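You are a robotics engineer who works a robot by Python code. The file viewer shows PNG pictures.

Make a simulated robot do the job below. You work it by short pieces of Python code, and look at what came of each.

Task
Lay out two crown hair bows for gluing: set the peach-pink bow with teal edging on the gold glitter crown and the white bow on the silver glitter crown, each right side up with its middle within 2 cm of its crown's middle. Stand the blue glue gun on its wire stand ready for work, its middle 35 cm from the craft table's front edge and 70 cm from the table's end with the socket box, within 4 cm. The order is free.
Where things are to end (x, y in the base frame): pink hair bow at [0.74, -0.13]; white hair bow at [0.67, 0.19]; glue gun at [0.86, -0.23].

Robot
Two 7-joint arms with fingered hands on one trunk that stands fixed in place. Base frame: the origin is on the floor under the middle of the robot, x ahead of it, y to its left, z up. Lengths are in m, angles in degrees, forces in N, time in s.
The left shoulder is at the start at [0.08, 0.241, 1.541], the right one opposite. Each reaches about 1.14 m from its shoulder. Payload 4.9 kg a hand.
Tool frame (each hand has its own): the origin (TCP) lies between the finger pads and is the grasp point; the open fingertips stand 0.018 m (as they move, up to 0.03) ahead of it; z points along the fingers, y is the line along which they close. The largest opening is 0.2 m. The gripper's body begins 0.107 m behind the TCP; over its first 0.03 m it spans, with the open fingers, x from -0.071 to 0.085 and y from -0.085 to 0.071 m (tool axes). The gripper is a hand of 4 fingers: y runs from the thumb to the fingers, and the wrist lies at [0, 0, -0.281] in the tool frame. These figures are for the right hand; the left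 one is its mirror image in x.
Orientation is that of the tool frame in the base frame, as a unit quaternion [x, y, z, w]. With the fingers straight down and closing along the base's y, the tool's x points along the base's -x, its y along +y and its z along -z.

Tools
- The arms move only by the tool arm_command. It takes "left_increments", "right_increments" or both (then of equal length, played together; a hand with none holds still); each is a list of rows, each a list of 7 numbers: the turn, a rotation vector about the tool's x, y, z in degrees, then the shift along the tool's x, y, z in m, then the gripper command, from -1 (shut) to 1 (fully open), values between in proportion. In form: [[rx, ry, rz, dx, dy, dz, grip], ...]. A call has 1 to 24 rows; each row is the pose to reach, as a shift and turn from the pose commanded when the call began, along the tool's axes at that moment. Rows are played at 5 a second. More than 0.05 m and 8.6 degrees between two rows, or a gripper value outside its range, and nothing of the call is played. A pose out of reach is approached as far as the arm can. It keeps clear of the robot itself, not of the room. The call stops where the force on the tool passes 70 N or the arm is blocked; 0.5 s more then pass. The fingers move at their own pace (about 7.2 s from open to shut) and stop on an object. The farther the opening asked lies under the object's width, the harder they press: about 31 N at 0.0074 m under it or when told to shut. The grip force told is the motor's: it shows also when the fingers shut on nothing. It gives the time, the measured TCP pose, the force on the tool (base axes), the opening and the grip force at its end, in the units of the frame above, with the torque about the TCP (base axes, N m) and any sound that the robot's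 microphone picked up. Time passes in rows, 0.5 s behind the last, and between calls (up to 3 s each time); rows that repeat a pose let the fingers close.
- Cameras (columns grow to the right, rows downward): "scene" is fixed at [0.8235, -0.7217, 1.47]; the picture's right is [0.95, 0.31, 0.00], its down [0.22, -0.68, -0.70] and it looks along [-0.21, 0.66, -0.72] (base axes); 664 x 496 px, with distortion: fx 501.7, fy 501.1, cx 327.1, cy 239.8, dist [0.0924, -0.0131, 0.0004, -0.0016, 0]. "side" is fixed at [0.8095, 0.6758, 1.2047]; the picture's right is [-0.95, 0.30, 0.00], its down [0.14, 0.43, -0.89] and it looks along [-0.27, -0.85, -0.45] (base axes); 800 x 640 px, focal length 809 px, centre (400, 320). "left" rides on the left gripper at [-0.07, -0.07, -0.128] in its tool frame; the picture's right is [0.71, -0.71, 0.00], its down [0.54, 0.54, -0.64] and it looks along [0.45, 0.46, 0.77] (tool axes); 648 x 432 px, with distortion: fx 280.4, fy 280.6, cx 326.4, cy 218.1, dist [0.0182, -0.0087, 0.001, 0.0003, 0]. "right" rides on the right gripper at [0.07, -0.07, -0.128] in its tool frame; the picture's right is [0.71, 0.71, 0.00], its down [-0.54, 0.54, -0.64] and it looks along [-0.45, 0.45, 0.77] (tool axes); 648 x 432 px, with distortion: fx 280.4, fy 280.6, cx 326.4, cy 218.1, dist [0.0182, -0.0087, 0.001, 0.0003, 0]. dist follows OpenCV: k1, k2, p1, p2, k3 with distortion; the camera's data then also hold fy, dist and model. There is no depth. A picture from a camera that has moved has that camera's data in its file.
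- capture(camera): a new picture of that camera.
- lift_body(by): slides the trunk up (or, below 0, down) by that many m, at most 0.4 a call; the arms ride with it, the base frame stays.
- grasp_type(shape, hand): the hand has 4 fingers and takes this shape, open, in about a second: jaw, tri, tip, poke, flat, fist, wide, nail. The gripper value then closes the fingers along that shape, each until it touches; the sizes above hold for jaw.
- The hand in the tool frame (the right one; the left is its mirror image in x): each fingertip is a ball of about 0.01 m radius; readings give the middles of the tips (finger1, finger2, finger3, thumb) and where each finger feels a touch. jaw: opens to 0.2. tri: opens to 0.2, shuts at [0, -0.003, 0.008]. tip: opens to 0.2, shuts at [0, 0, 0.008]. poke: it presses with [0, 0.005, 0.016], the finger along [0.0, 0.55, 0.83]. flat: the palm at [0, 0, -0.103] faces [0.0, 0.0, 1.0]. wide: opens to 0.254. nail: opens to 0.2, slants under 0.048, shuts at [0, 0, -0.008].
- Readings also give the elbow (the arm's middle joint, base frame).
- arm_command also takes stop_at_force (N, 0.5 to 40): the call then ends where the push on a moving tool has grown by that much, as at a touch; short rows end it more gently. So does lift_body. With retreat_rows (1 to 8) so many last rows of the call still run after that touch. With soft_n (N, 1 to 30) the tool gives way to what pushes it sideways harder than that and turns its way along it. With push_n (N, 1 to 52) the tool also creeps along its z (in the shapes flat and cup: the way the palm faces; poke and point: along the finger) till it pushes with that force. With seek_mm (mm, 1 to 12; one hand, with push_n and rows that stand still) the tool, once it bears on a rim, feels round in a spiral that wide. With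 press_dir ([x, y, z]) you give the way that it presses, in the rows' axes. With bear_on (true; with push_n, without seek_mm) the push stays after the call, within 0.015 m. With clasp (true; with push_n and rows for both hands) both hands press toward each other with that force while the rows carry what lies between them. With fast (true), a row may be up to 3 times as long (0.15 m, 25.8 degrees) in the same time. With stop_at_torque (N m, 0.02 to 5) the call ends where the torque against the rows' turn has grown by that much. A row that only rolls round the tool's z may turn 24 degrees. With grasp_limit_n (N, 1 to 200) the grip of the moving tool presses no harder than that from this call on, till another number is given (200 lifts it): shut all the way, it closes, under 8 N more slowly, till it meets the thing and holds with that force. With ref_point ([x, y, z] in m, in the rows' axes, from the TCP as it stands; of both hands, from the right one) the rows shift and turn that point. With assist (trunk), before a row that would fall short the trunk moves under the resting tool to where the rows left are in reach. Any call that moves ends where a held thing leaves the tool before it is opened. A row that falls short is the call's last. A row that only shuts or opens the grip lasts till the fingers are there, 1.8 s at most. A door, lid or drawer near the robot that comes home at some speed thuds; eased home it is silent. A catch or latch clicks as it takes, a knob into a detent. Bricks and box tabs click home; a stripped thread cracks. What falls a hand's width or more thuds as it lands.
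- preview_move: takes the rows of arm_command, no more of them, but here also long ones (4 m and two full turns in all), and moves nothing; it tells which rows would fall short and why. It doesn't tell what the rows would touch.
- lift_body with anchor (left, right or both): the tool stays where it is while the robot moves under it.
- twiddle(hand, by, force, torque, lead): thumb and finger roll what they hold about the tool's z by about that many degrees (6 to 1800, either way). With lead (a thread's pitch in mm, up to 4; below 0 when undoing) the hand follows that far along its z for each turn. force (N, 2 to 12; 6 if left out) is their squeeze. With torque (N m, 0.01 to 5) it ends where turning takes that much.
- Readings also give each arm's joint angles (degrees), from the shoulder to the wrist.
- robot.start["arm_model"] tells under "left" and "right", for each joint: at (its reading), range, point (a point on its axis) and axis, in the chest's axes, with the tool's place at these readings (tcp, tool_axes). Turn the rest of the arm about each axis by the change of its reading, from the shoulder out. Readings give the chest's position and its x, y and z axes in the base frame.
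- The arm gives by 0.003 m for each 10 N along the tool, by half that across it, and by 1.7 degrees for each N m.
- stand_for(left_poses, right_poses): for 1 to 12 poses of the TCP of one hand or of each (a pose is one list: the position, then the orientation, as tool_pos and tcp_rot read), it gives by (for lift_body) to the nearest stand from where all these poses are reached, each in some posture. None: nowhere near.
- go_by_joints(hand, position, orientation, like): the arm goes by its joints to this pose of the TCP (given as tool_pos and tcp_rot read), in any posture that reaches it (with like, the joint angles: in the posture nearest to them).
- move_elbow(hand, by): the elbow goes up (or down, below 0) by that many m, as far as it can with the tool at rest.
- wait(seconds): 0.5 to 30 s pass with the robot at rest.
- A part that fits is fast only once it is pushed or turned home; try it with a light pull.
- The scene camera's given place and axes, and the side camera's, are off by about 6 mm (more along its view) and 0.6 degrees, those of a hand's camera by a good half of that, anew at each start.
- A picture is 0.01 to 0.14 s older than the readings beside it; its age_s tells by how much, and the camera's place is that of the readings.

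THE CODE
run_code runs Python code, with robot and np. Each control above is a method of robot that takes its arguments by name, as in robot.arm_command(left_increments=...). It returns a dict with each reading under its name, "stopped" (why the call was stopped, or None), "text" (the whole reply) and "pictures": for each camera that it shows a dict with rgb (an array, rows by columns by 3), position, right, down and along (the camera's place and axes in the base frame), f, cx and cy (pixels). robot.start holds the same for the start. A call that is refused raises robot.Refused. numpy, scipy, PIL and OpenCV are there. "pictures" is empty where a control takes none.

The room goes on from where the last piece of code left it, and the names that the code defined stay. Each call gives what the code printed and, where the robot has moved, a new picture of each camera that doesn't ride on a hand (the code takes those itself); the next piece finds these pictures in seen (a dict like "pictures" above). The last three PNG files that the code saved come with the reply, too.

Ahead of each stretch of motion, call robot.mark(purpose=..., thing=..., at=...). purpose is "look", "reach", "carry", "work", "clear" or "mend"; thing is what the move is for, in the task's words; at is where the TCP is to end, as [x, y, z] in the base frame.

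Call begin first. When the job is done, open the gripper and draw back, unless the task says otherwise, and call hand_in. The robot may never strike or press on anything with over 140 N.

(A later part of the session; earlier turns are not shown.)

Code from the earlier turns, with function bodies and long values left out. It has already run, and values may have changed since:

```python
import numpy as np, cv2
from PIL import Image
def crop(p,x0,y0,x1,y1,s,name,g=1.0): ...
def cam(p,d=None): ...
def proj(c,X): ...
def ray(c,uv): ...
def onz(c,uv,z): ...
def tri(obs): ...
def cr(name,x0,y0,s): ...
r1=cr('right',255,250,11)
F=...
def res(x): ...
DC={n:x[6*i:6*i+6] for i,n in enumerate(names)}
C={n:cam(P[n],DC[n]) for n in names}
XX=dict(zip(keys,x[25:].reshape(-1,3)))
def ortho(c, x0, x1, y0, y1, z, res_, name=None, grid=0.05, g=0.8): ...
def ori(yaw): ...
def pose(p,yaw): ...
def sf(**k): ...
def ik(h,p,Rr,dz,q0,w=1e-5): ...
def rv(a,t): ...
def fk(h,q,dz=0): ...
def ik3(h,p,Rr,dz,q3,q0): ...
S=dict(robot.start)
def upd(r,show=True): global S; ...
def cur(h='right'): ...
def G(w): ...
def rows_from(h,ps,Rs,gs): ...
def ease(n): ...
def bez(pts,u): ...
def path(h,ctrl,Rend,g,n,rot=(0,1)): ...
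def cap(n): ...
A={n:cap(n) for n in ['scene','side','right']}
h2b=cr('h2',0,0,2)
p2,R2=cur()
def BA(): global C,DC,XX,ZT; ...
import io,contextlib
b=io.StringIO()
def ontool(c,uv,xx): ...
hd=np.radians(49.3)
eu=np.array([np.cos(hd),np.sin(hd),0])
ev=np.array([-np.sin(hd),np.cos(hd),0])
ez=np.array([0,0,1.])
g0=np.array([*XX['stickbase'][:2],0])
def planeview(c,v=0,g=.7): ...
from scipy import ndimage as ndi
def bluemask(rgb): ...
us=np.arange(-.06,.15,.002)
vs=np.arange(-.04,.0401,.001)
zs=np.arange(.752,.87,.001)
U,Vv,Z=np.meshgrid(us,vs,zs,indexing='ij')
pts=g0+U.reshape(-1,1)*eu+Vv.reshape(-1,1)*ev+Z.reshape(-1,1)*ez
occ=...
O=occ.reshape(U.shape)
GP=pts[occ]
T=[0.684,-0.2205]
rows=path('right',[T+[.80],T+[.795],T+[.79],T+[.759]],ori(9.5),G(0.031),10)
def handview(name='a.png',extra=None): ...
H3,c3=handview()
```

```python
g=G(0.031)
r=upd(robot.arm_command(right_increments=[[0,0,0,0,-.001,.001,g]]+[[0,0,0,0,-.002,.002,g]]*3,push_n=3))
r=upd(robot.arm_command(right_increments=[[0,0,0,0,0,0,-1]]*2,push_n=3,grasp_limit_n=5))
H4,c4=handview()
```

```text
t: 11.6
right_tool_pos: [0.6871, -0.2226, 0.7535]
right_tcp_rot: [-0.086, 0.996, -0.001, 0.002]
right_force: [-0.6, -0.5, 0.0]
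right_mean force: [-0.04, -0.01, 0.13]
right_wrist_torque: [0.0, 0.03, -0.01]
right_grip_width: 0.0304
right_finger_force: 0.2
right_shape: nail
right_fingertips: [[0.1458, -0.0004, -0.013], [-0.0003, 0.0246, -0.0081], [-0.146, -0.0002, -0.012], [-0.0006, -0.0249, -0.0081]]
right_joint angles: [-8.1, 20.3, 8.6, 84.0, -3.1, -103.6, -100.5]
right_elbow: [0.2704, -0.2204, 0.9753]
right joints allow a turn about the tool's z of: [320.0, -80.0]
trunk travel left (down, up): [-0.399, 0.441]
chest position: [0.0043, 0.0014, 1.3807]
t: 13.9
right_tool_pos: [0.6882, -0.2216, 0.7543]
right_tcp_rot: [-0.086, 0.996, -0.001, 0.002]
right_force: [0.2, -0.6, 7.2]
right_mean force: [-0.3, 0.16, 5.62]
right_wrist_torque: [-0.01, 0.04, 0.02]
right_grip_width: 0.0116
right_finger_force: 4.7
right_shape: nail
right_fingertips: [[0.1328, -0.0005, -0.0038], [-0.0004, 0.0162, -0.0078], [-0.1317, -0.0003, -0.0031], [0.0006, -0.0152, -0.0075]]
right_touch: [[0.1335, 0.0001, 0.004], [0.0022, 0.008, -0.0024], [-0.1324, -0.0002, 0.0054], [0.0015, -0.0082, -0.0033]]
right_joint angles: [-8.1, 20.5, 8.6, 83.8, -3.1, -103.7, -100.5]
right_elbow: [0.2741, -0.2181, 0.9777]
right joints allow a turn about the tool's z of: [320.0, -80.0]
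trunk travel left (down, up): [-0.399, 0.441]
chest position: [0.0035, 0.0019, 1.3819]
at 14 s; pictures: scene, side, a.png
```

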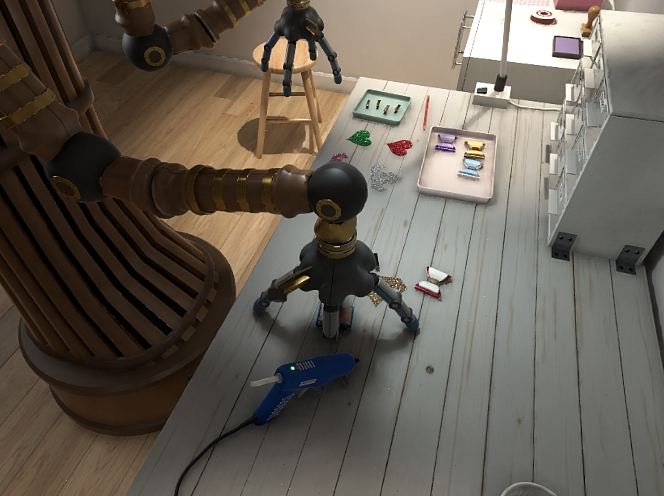

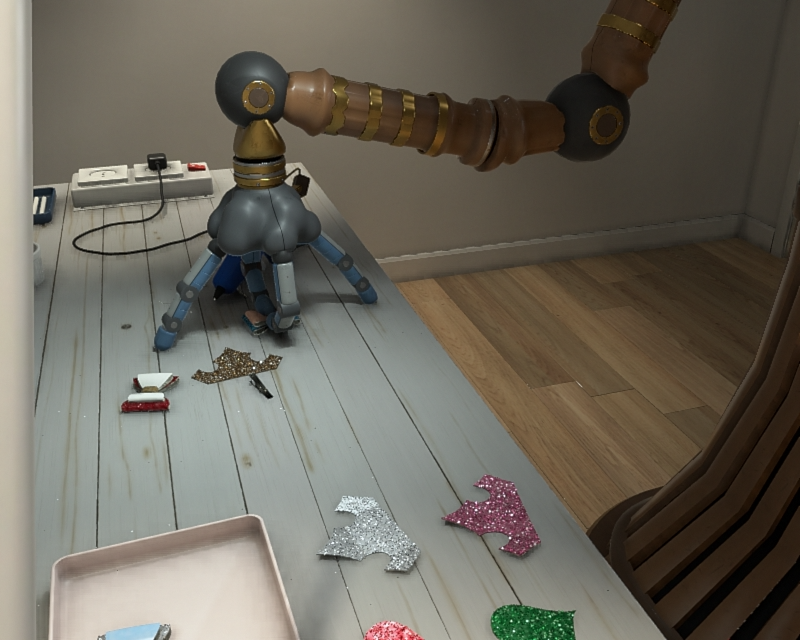

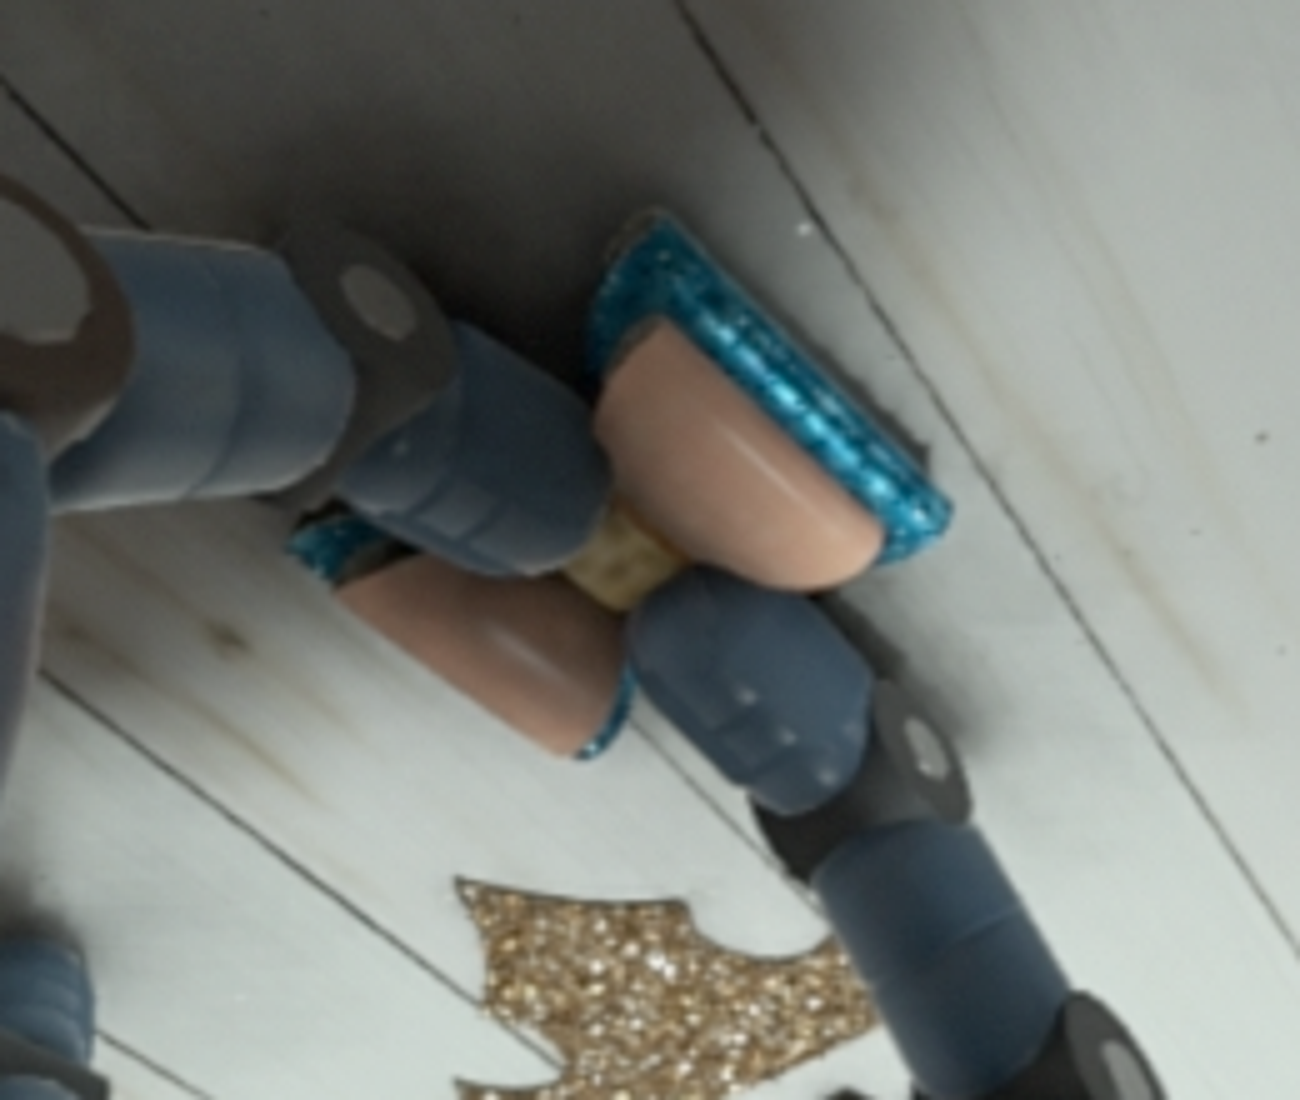

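```python
robot.mark(purpose='carry',thing='peach-pink bow with teal edging',at=[0.742,-0.134,0.757])
p,_=cur()
rows=path('right',[[p[0],p[1],.785],[p[0],p[1],.81],[.742,-.134,.815],[.742,-.134,.788]],ori(-5),-1,14,rot=(.2,.9))
r=upd(robot.arm_command(right_increments=rows))
H5,c5=handview()
Image.fromarray(np.hstack([ortho(c,0.66,0.90,-0.25,-0.01,0.751,0.0005,grid=.02)[:480,:480] for c in [cam(cap('scene'),DC['scene']),cam(cap('side'),DC['side']),c5]])).save('c.png')
```

```text
t: 17.2
right_tool_pos: [0.7402, -0.1353, 0.7867]
right_tcp_rot: [0.042, 0.999, 0.001, -0.001]
right_force: [0.8, 0.5, 0.0]
right_wrist_torque: [-0.01, 0.04, 0.03]
right_grip_width: 0.0114
right_finger_force: 3.4
right_shape: nail
right_fingertips: [[0.1308, -0.0002, -0.0026], [-0.0004, 0.0162, -0.0078], [-0.1316, -0.0004, -0.0022], [0.0006, -0.0152, -0.0075]]
right_touch: [-, [0.0024, 0.0085, -0.0024], -, [0.001, -0.0083, -0.0036]]
right_joint angles: [-14.6, 29.5, 8.7, 74.4, -4.2, -103.5, -79.2]
right_elbow: [0.3271, -0.1815, 1.0137]
right joints allow a turn about the tool's z of: [280.0, -100.0]
trunk travel left (down, up): [-0.399, 0.441]
chest position: [0.0048, 0.0012, 1.3814]
at 17 s; pictures: scene, side, a.png, c.png
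```

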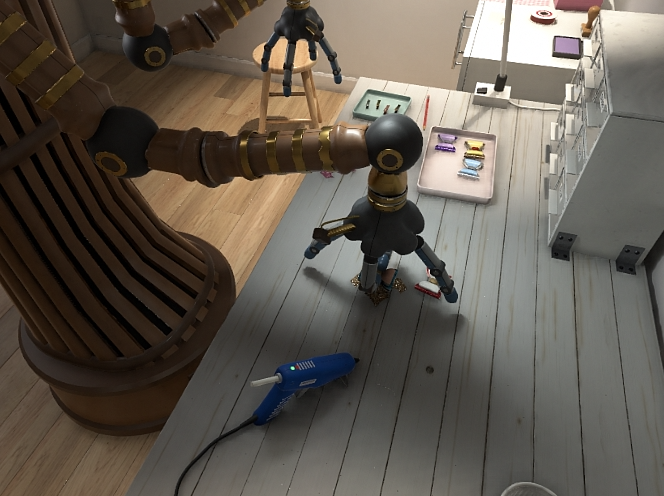

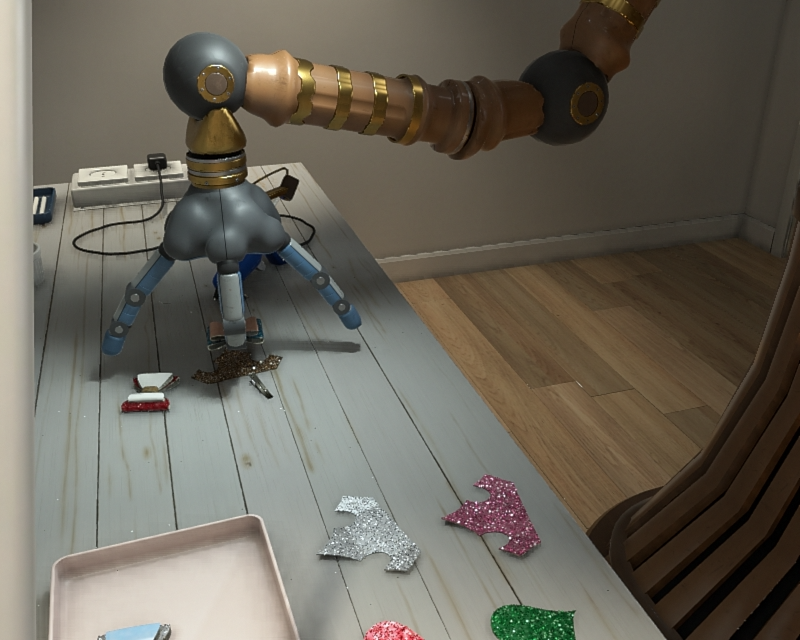

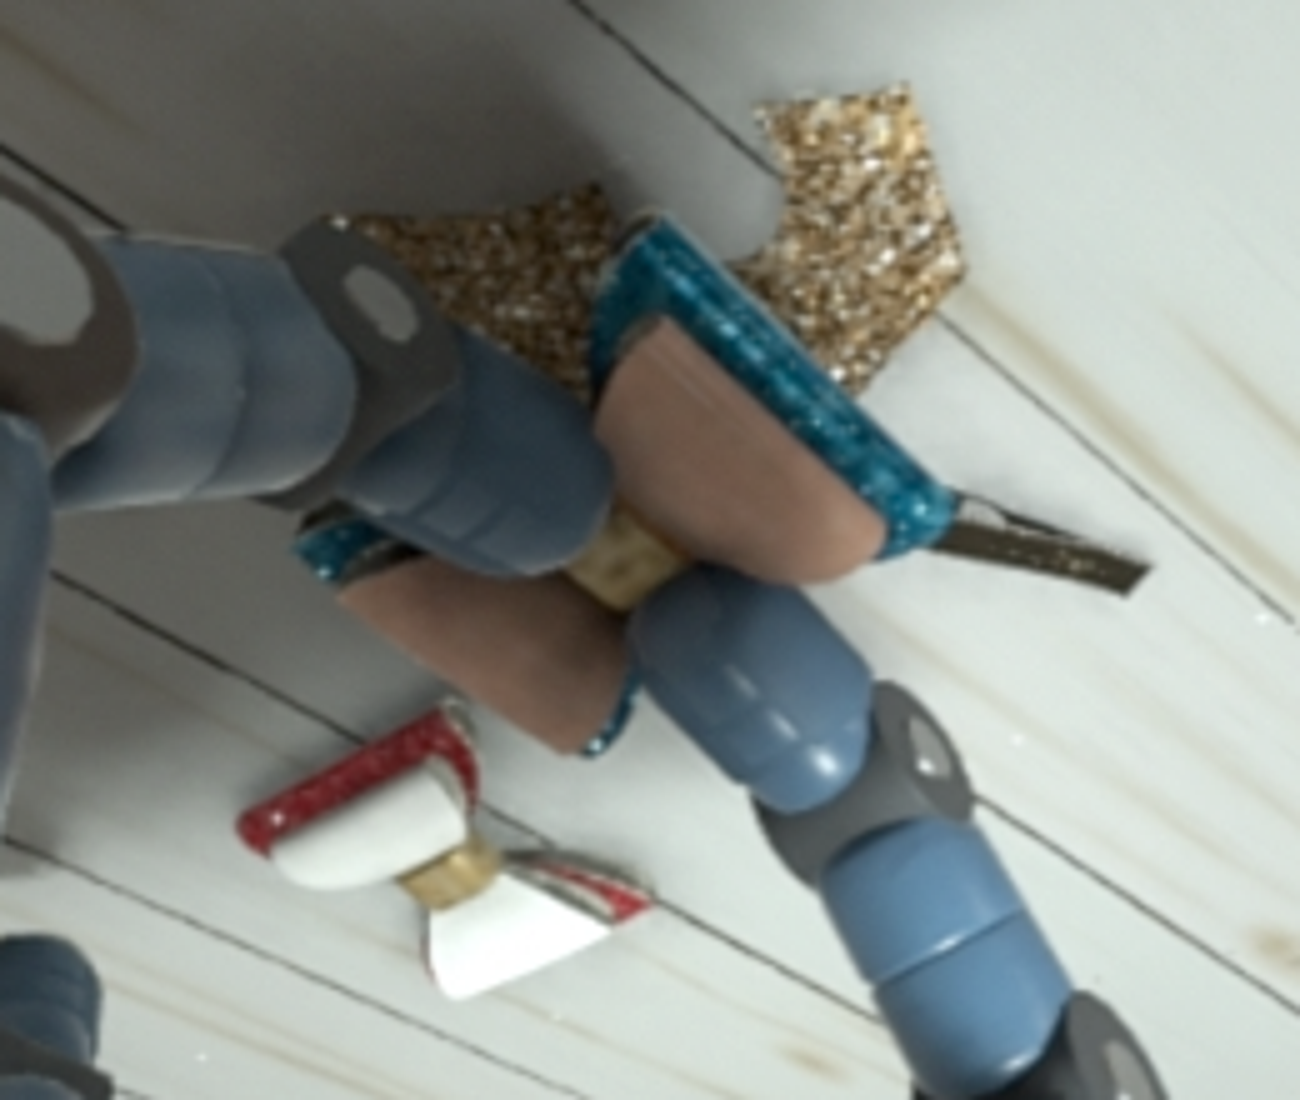

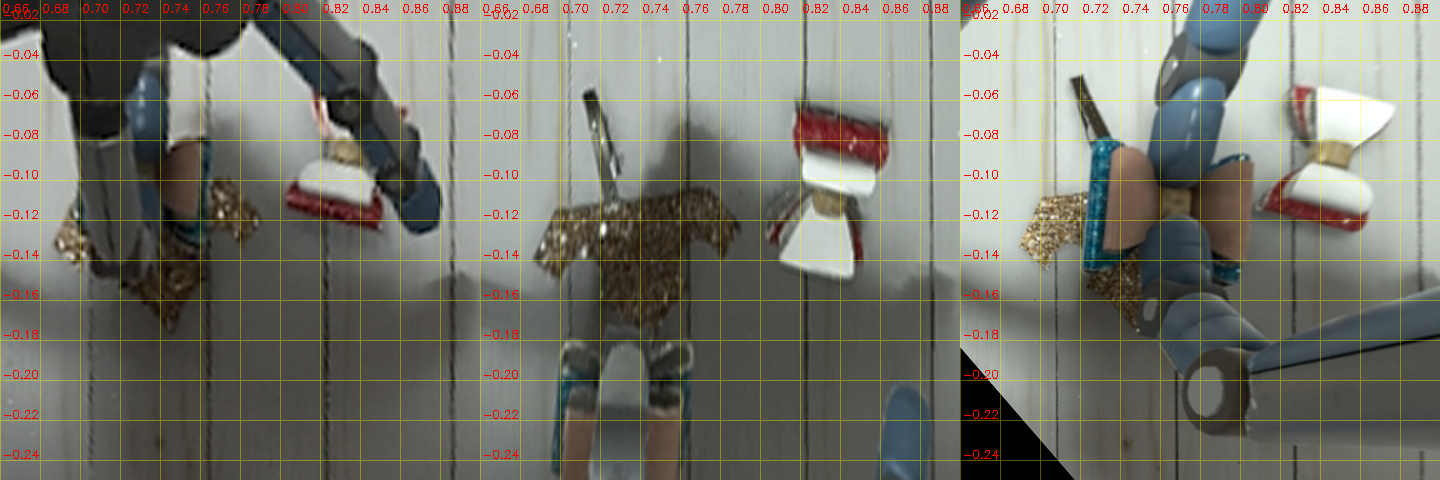

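```python
rows=path('right',[[.7415,-.1335,.775],[.7415,-.1335,.7562]],ori(-5),-1,6)
r=upd(robot.arm_command(right_increments=rows,stop_at_force=3))
H6,c6=handview('b.png')
if S['right_tool_pos'][2]<0.759:
    robot.mark(purpose='clear',thing='peach-pink bow with teal edging',at=[0.7415,-0.1335,0.757])
    r=upd(robot.arm_command(right_increments=[[0,0,0,0,0,0,G(0.028)]]))
H7,c7=handview()
```

```text
t: 18.9
right_tool_pos: [0.7424, -0.1319, 0.7561]
right_tcp_rot: [0.046, 0.999, 0.002, 0.002]
right_force: [0.4, 1.1, 1.6]
right_wrist_torque: [0.0, 0.09, -0.01]
right_grip_width: 0.0114
right_finger_force: 3.4
right_shape: nail
right_fingertips: [[0.1319, 0.0002, -0.002], [-0.0004, 0.0162, -0.0078], [-0.1316, -0.0004, -0.0022], [0.0006, -0.0152, -0.0075]]
right_touch: [[0.1333, -0.0007, 0.006], [0.0024, 0.0084, -0.0031], -, [0.0016, -0.0076, -0.0033]]
right_joint angles: [-14.6, 29.2, 8.5, 70.8, -4.0, -99.3, -78.3]
right_elbow: [0.3268, -0.1813, 1.0113]
right joints allow a turn about the tool's z of: [280.0, -100.0]
trunk travel left (down, up): [-0.399, 0.441]
chest position: [0.0048, 0.0013, 1.3814]
t: 20.4
right_tool_pos: [0.7424, -0.1318, 0.7556]
right_tcp_rot: [0.046, 0.999, 0.002, 0.002]
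right_force: [0.7, 0.1, 0.1]
right_mean force: [0.17, -0.17, 0.72]
right_wrist_torque: [0.02, 0.02, 0.01]
right_grip_width: 0.0279
right_finger_force: 0.2
right_shape: nail
right_fingertips: [[0.1437, -0.0002, -0.0131], [0.0001, 0.0238, -0.0071], [-0.1454, 0.0008, -0.0119], [0.0002, -0.0236, -0.0075]]
right_joint angles: [-14.6, 29.1, 8.6, 70.8, -4.0, -99.2, -78.3]
right_elbow: [0.3268, -0.1813, 1.0113]
right joints allow a turn about the tool's z of: [280.0, -100.0]
trunk travel left (down, up): [-0.399, 0.441]
chest position: [0.0048, 0.0012, 1.3814]
at 20 s; pictures: scene, side, b.png, a.png
```

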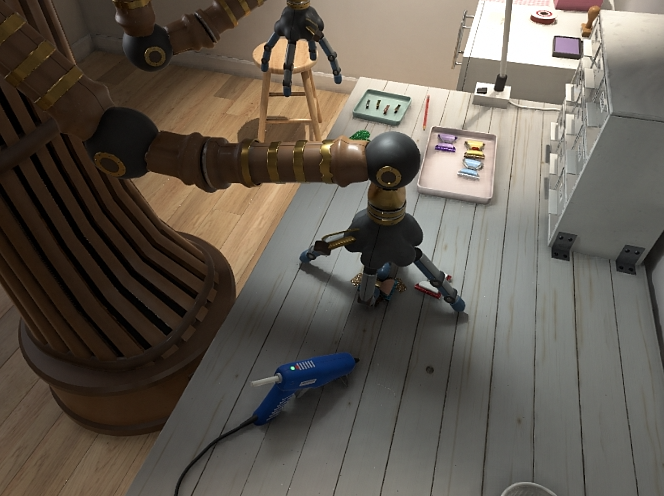

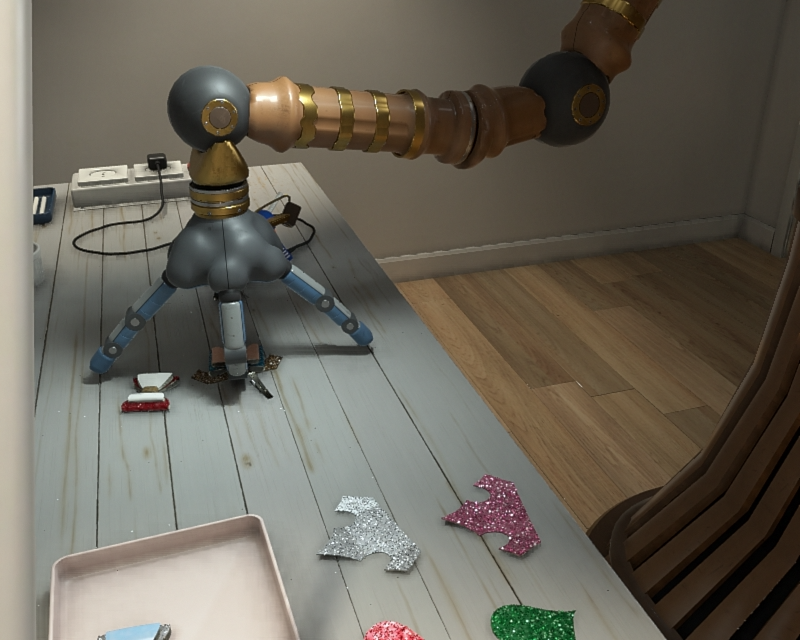

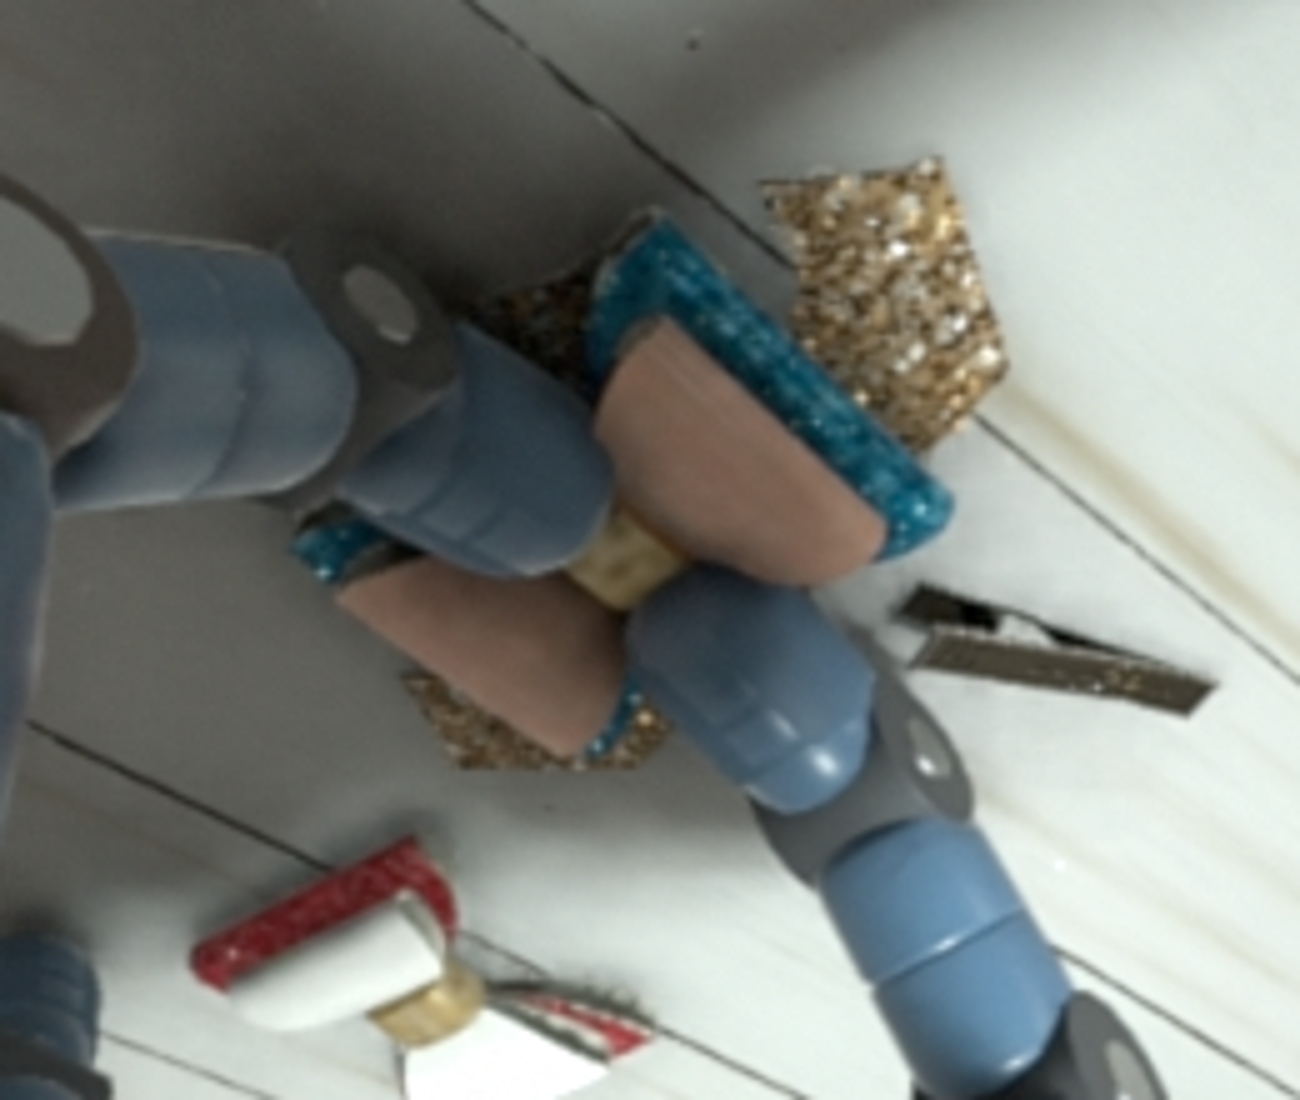

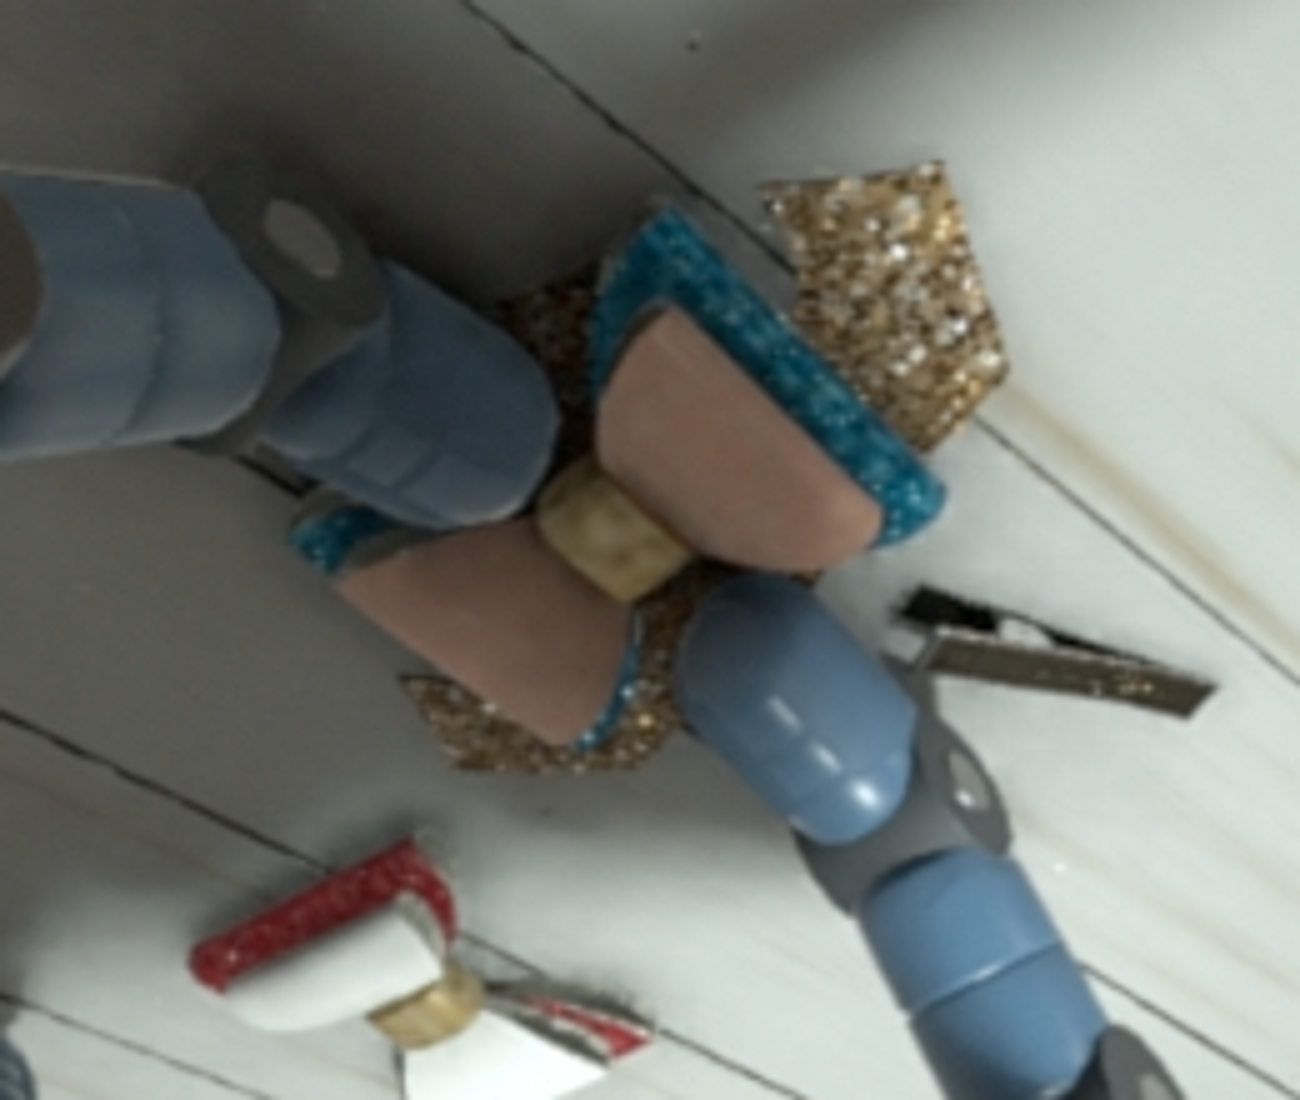

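```python
hv=lambda u,v:(200+u/5-.5,100+v/5-.5)
print(onz(c7,hv(422,1010),.761),onz(c5,hv(447,877),.761),'pink',onz(c7,hv(612,535),.7625), onz(c3,hv(592,510),.761))
for c,a,b in [(c7,(195,965),(415,843)),(c5,(240,822),(445,708))]:
    d=onz(c,hv(*a),.756)-onz(c,hv(*b),.756);print(np.degrees(np.arctan2(d[1],d[0])),np.linalg.norm(d))
p,_=cur();W=[.8345,-.0955]
rows=path('right',[[p[0],p[1],.80],[p[0],p[1],.83],W+[.83],W+[.785]],ori(77),G(.031),20,rot=(.14,.97))
print(np.abs(np.diff(np.array(rows)[:,2])).max())
print(robot.preview_move(right_increments=rows+rows_from('right',[W+[.753],W+[.8],[.673,.185,.8],[.673,.185,.756]],[ori(77),ori(77),ori(100),ori(100)],[-.7]*4))['text'])
```

```text
[ 0.8338 -0.0948  0.761 ] [ 0.8356 -0.0939  0.761 ] pink [ 0.7408 -0.1328  0.7625] [ 0.6874 -0.2228  0.761 ]
-11.823254277473211 0.04787902078140116
-13.254131529292305 0.04735801224656314
6.796156882422629
every row is in reach
right fingertips at the last pose, as now bent (base frame): [[0.699, 0.041, 0.769], [0.65, 0.18, 0.764], [0.649, 0.327, 0.768], [0.697, 0.188, 0.764]]
at 20 s; pictures: scene, side
```

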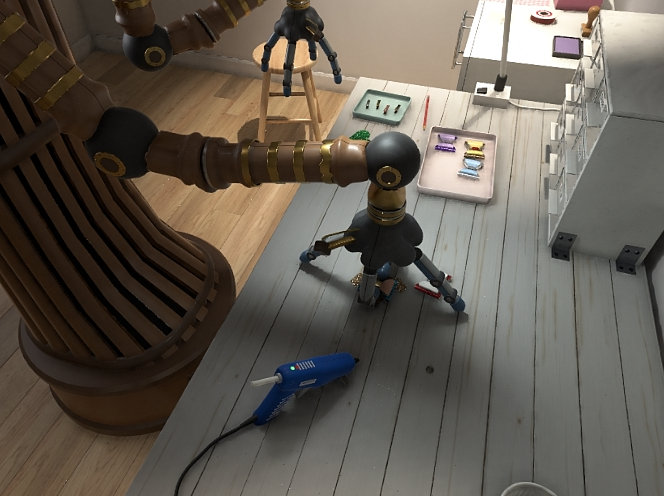

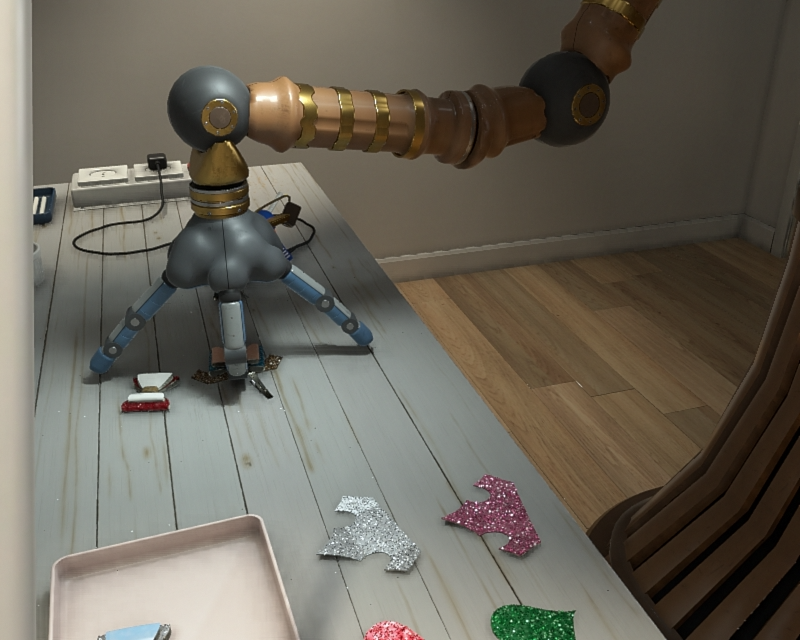

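```python
robot.mark(purpose='reach',thing='white bow',at=[0.8345,-0.0955,0.755])
r=upd(robot.arm_command(right_increments=rows))
H8,c8=handview()
def o3(x0,y0,w,z,c,name='c.png'):
    Image.fromarray(np.hstack([ortho(k,x0,x0+w,y0,y0+w,z,w/480,grid=.02)[:480,:480] for k in [cam(cap('scene'),DC['scene']),cam(cap('side'),DC['side']),c]])).save(name)
o3(.70,-.20,.19,.761,c8)
```

```text
t: 24.8
right_tool_pos: [0.8358, -0.097, 0.7855]
right_tcp_rot: [-0.621, 0.783, -0.001, -0.001]
right_force: [0.1, -0.7, -0.6]
right_wrist_torque: [0.0, 0.01, -0.01]
right_grip_width: 0.0307
right_finger_force: 0.0
right_shape: nail
right_fingertips: [[0.1437, -0.0002, -0.0131], [-0.0002, 0.0248, -0.0071], [-0.1446, -0.0003, -0.013], [-0.0002, -0.0253, -0.0092]]
right_joint angles: [-7.7, 46.6, -8.1, 44.7, 5.8, -90.9, -153.6]
right_elbow: [0.4318, -0.1888, 1.1046]
right joints allow a turn about the tool's z of: [340.0, -20.0]
trunk travel left (down, up): [-0.399, 0.441]
chest position: [0.0058, 0.0006, 1.3807]
at 25 s; pictures: scene, side, a.png, c.png
```

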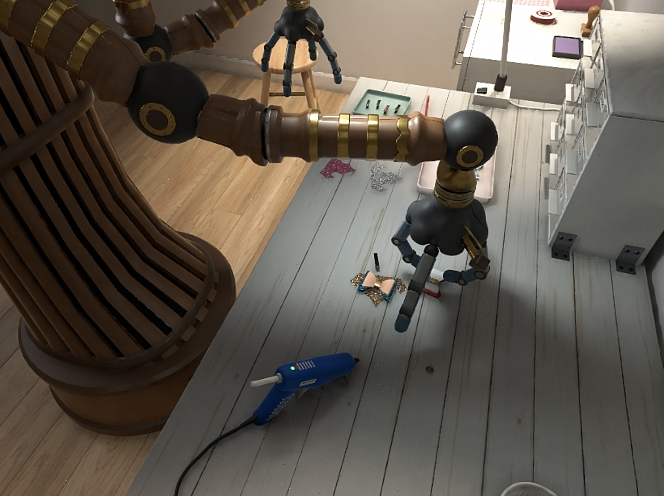

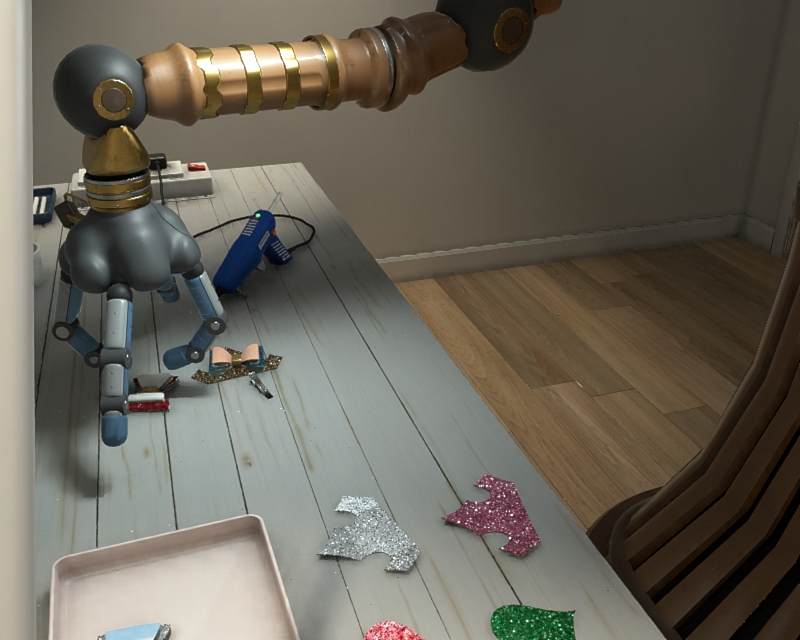

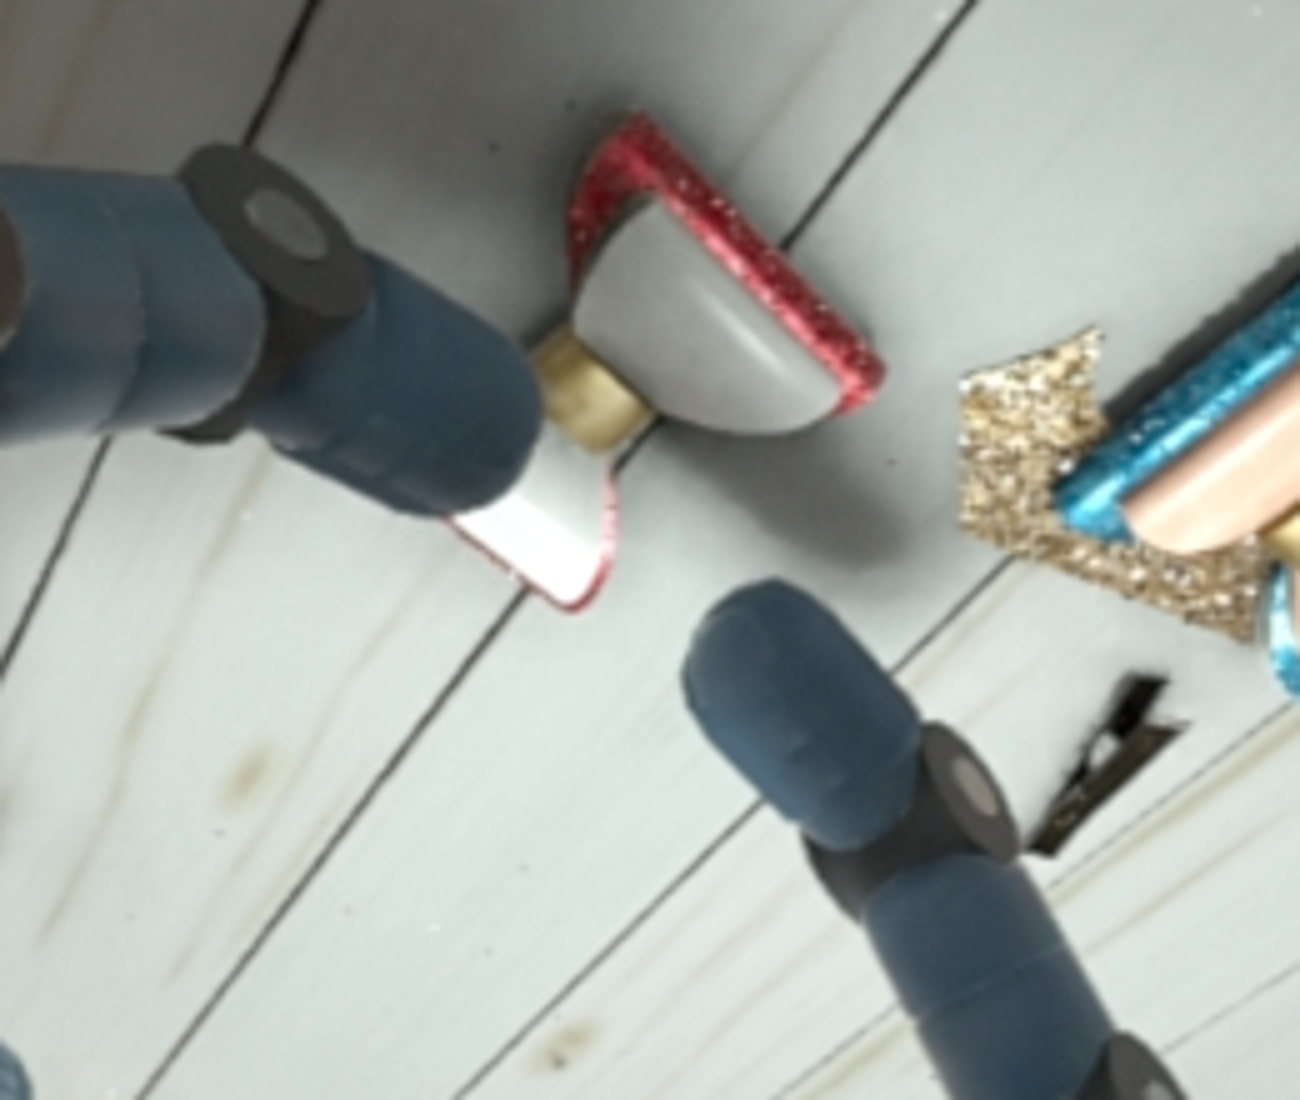

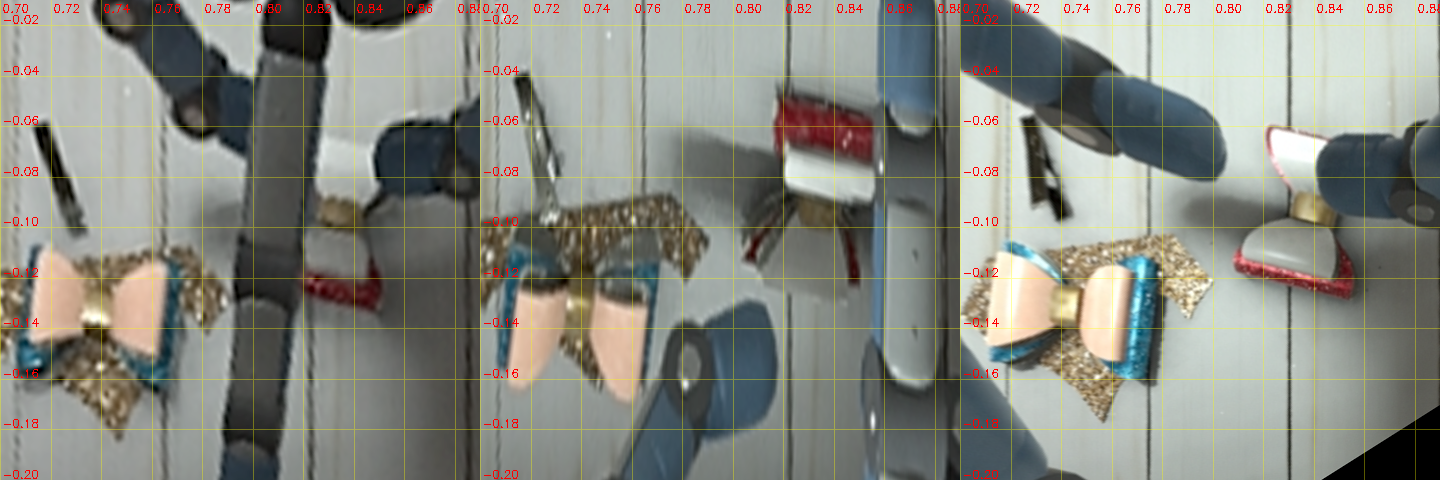

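```python
W=[.838,-.0925]
rows=path('right',[W+[.778],W+[.772],W+[.7543]],ori(77.5),G(.031),6)
r=upd(robot.arm_command(right_increments=rows,stop_at_force=3))
H9,c9=handview('b.png')
a=H9['rgb'].astype(float)[185:230,295:350]
m=(a[...,0]>1.35*a[...,2])&(a[...,1]>0.72*a[...,0])&(a[...,0]>35)
vv,uu=np.nonzero(m);print(m.sum(),uu.mean()+295,vv.mean()+185,'ref',hv(612,535))
if not r['stopped'] and np.hypot(uu.mean()+295-322,vv.mean()+185-206)<8:
    r=upd(robot.arm_command(right_increments=[[0,0,0,0,0,0,-1]],grasp_limit_n=5))
H10,c10=handview()
```

```text
t: 26.8
right_tool_pos: [0.8371, -0.0912, 0.754]
right_tcp_rot: [-0.625, 0.781, 0.0, -0.003]
right_force: [0.8, 0.1, -0.5]
right_wrist_torque: [0.0, 0.02, 0.01]
right_grip_width: 0.0307
right_finger_force: 0.0
right_shape: nail
right_fingertips: [[0.1437, -0.0002, -0.0131], [-0.0002, 0.0248, -0.0071], [-0.1446, -0.0003, -0.013], [-0.0002, -0.0253, -0.0092]]
right_joint angles: [-8.4, 48.4, -8.3, 36.9, 6.1, -85.1, -153.9]
right_elbow: [0.4374, -0.1806, 1.1153]
right joints allow a turn about the tool's z of: [340.0, -20.0]
trunk travel left (down, up): [-0.399, 0.441]
chest position: [0.0058, 0.0006, 1.3807]
541 320.86321626617377 202.69870609981515 ref (321.9, 206.5)
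t: 28.5
right_tool_pos: [0.8361, -0.0909, 0.7541]
right_tcp_rot: [-0.625, 0.781, 0.001, -0.003]
right_force: [0.7, 0.6, 1.6]
right_mean force: [-0.12, -0.01, 0.23]
right_wrist_torque: [0.02, -0.02, -0.01]
right_grip_width: 0.0106
right_finger_force: 3.1
right_shape: nail
right_fingertips: [[0.134, 0.0005, -0.0041], [0.0002, 0.0155, -0.0062], [-0.1348, -0.0001, -0.0053], [0.0001, -0.0157, -0.008]]
right_touch: [[0.1343, -0.0003, 0.0051], [-0.0027, 0.0073, -0.0034], [-0.1344, -0.0005, 0.0038], [-0.0019, -0.0076, -0.0034]]
right_joint angles: [-8.4, 48.4, -8.3, 37.0, 6.1, -85.1, -154.0]
right_elbow: [0.4374, -0.1806, 1.1153]
right joints allow a turn about the tool's z of: [340.0, -20.0]
trunk travel left (down, up): [-0.399, 0.441]
chest position: [0.0057, 0.0007, 1.3807]
at 28 s; pictures: scene, side, b.png, a.png
```

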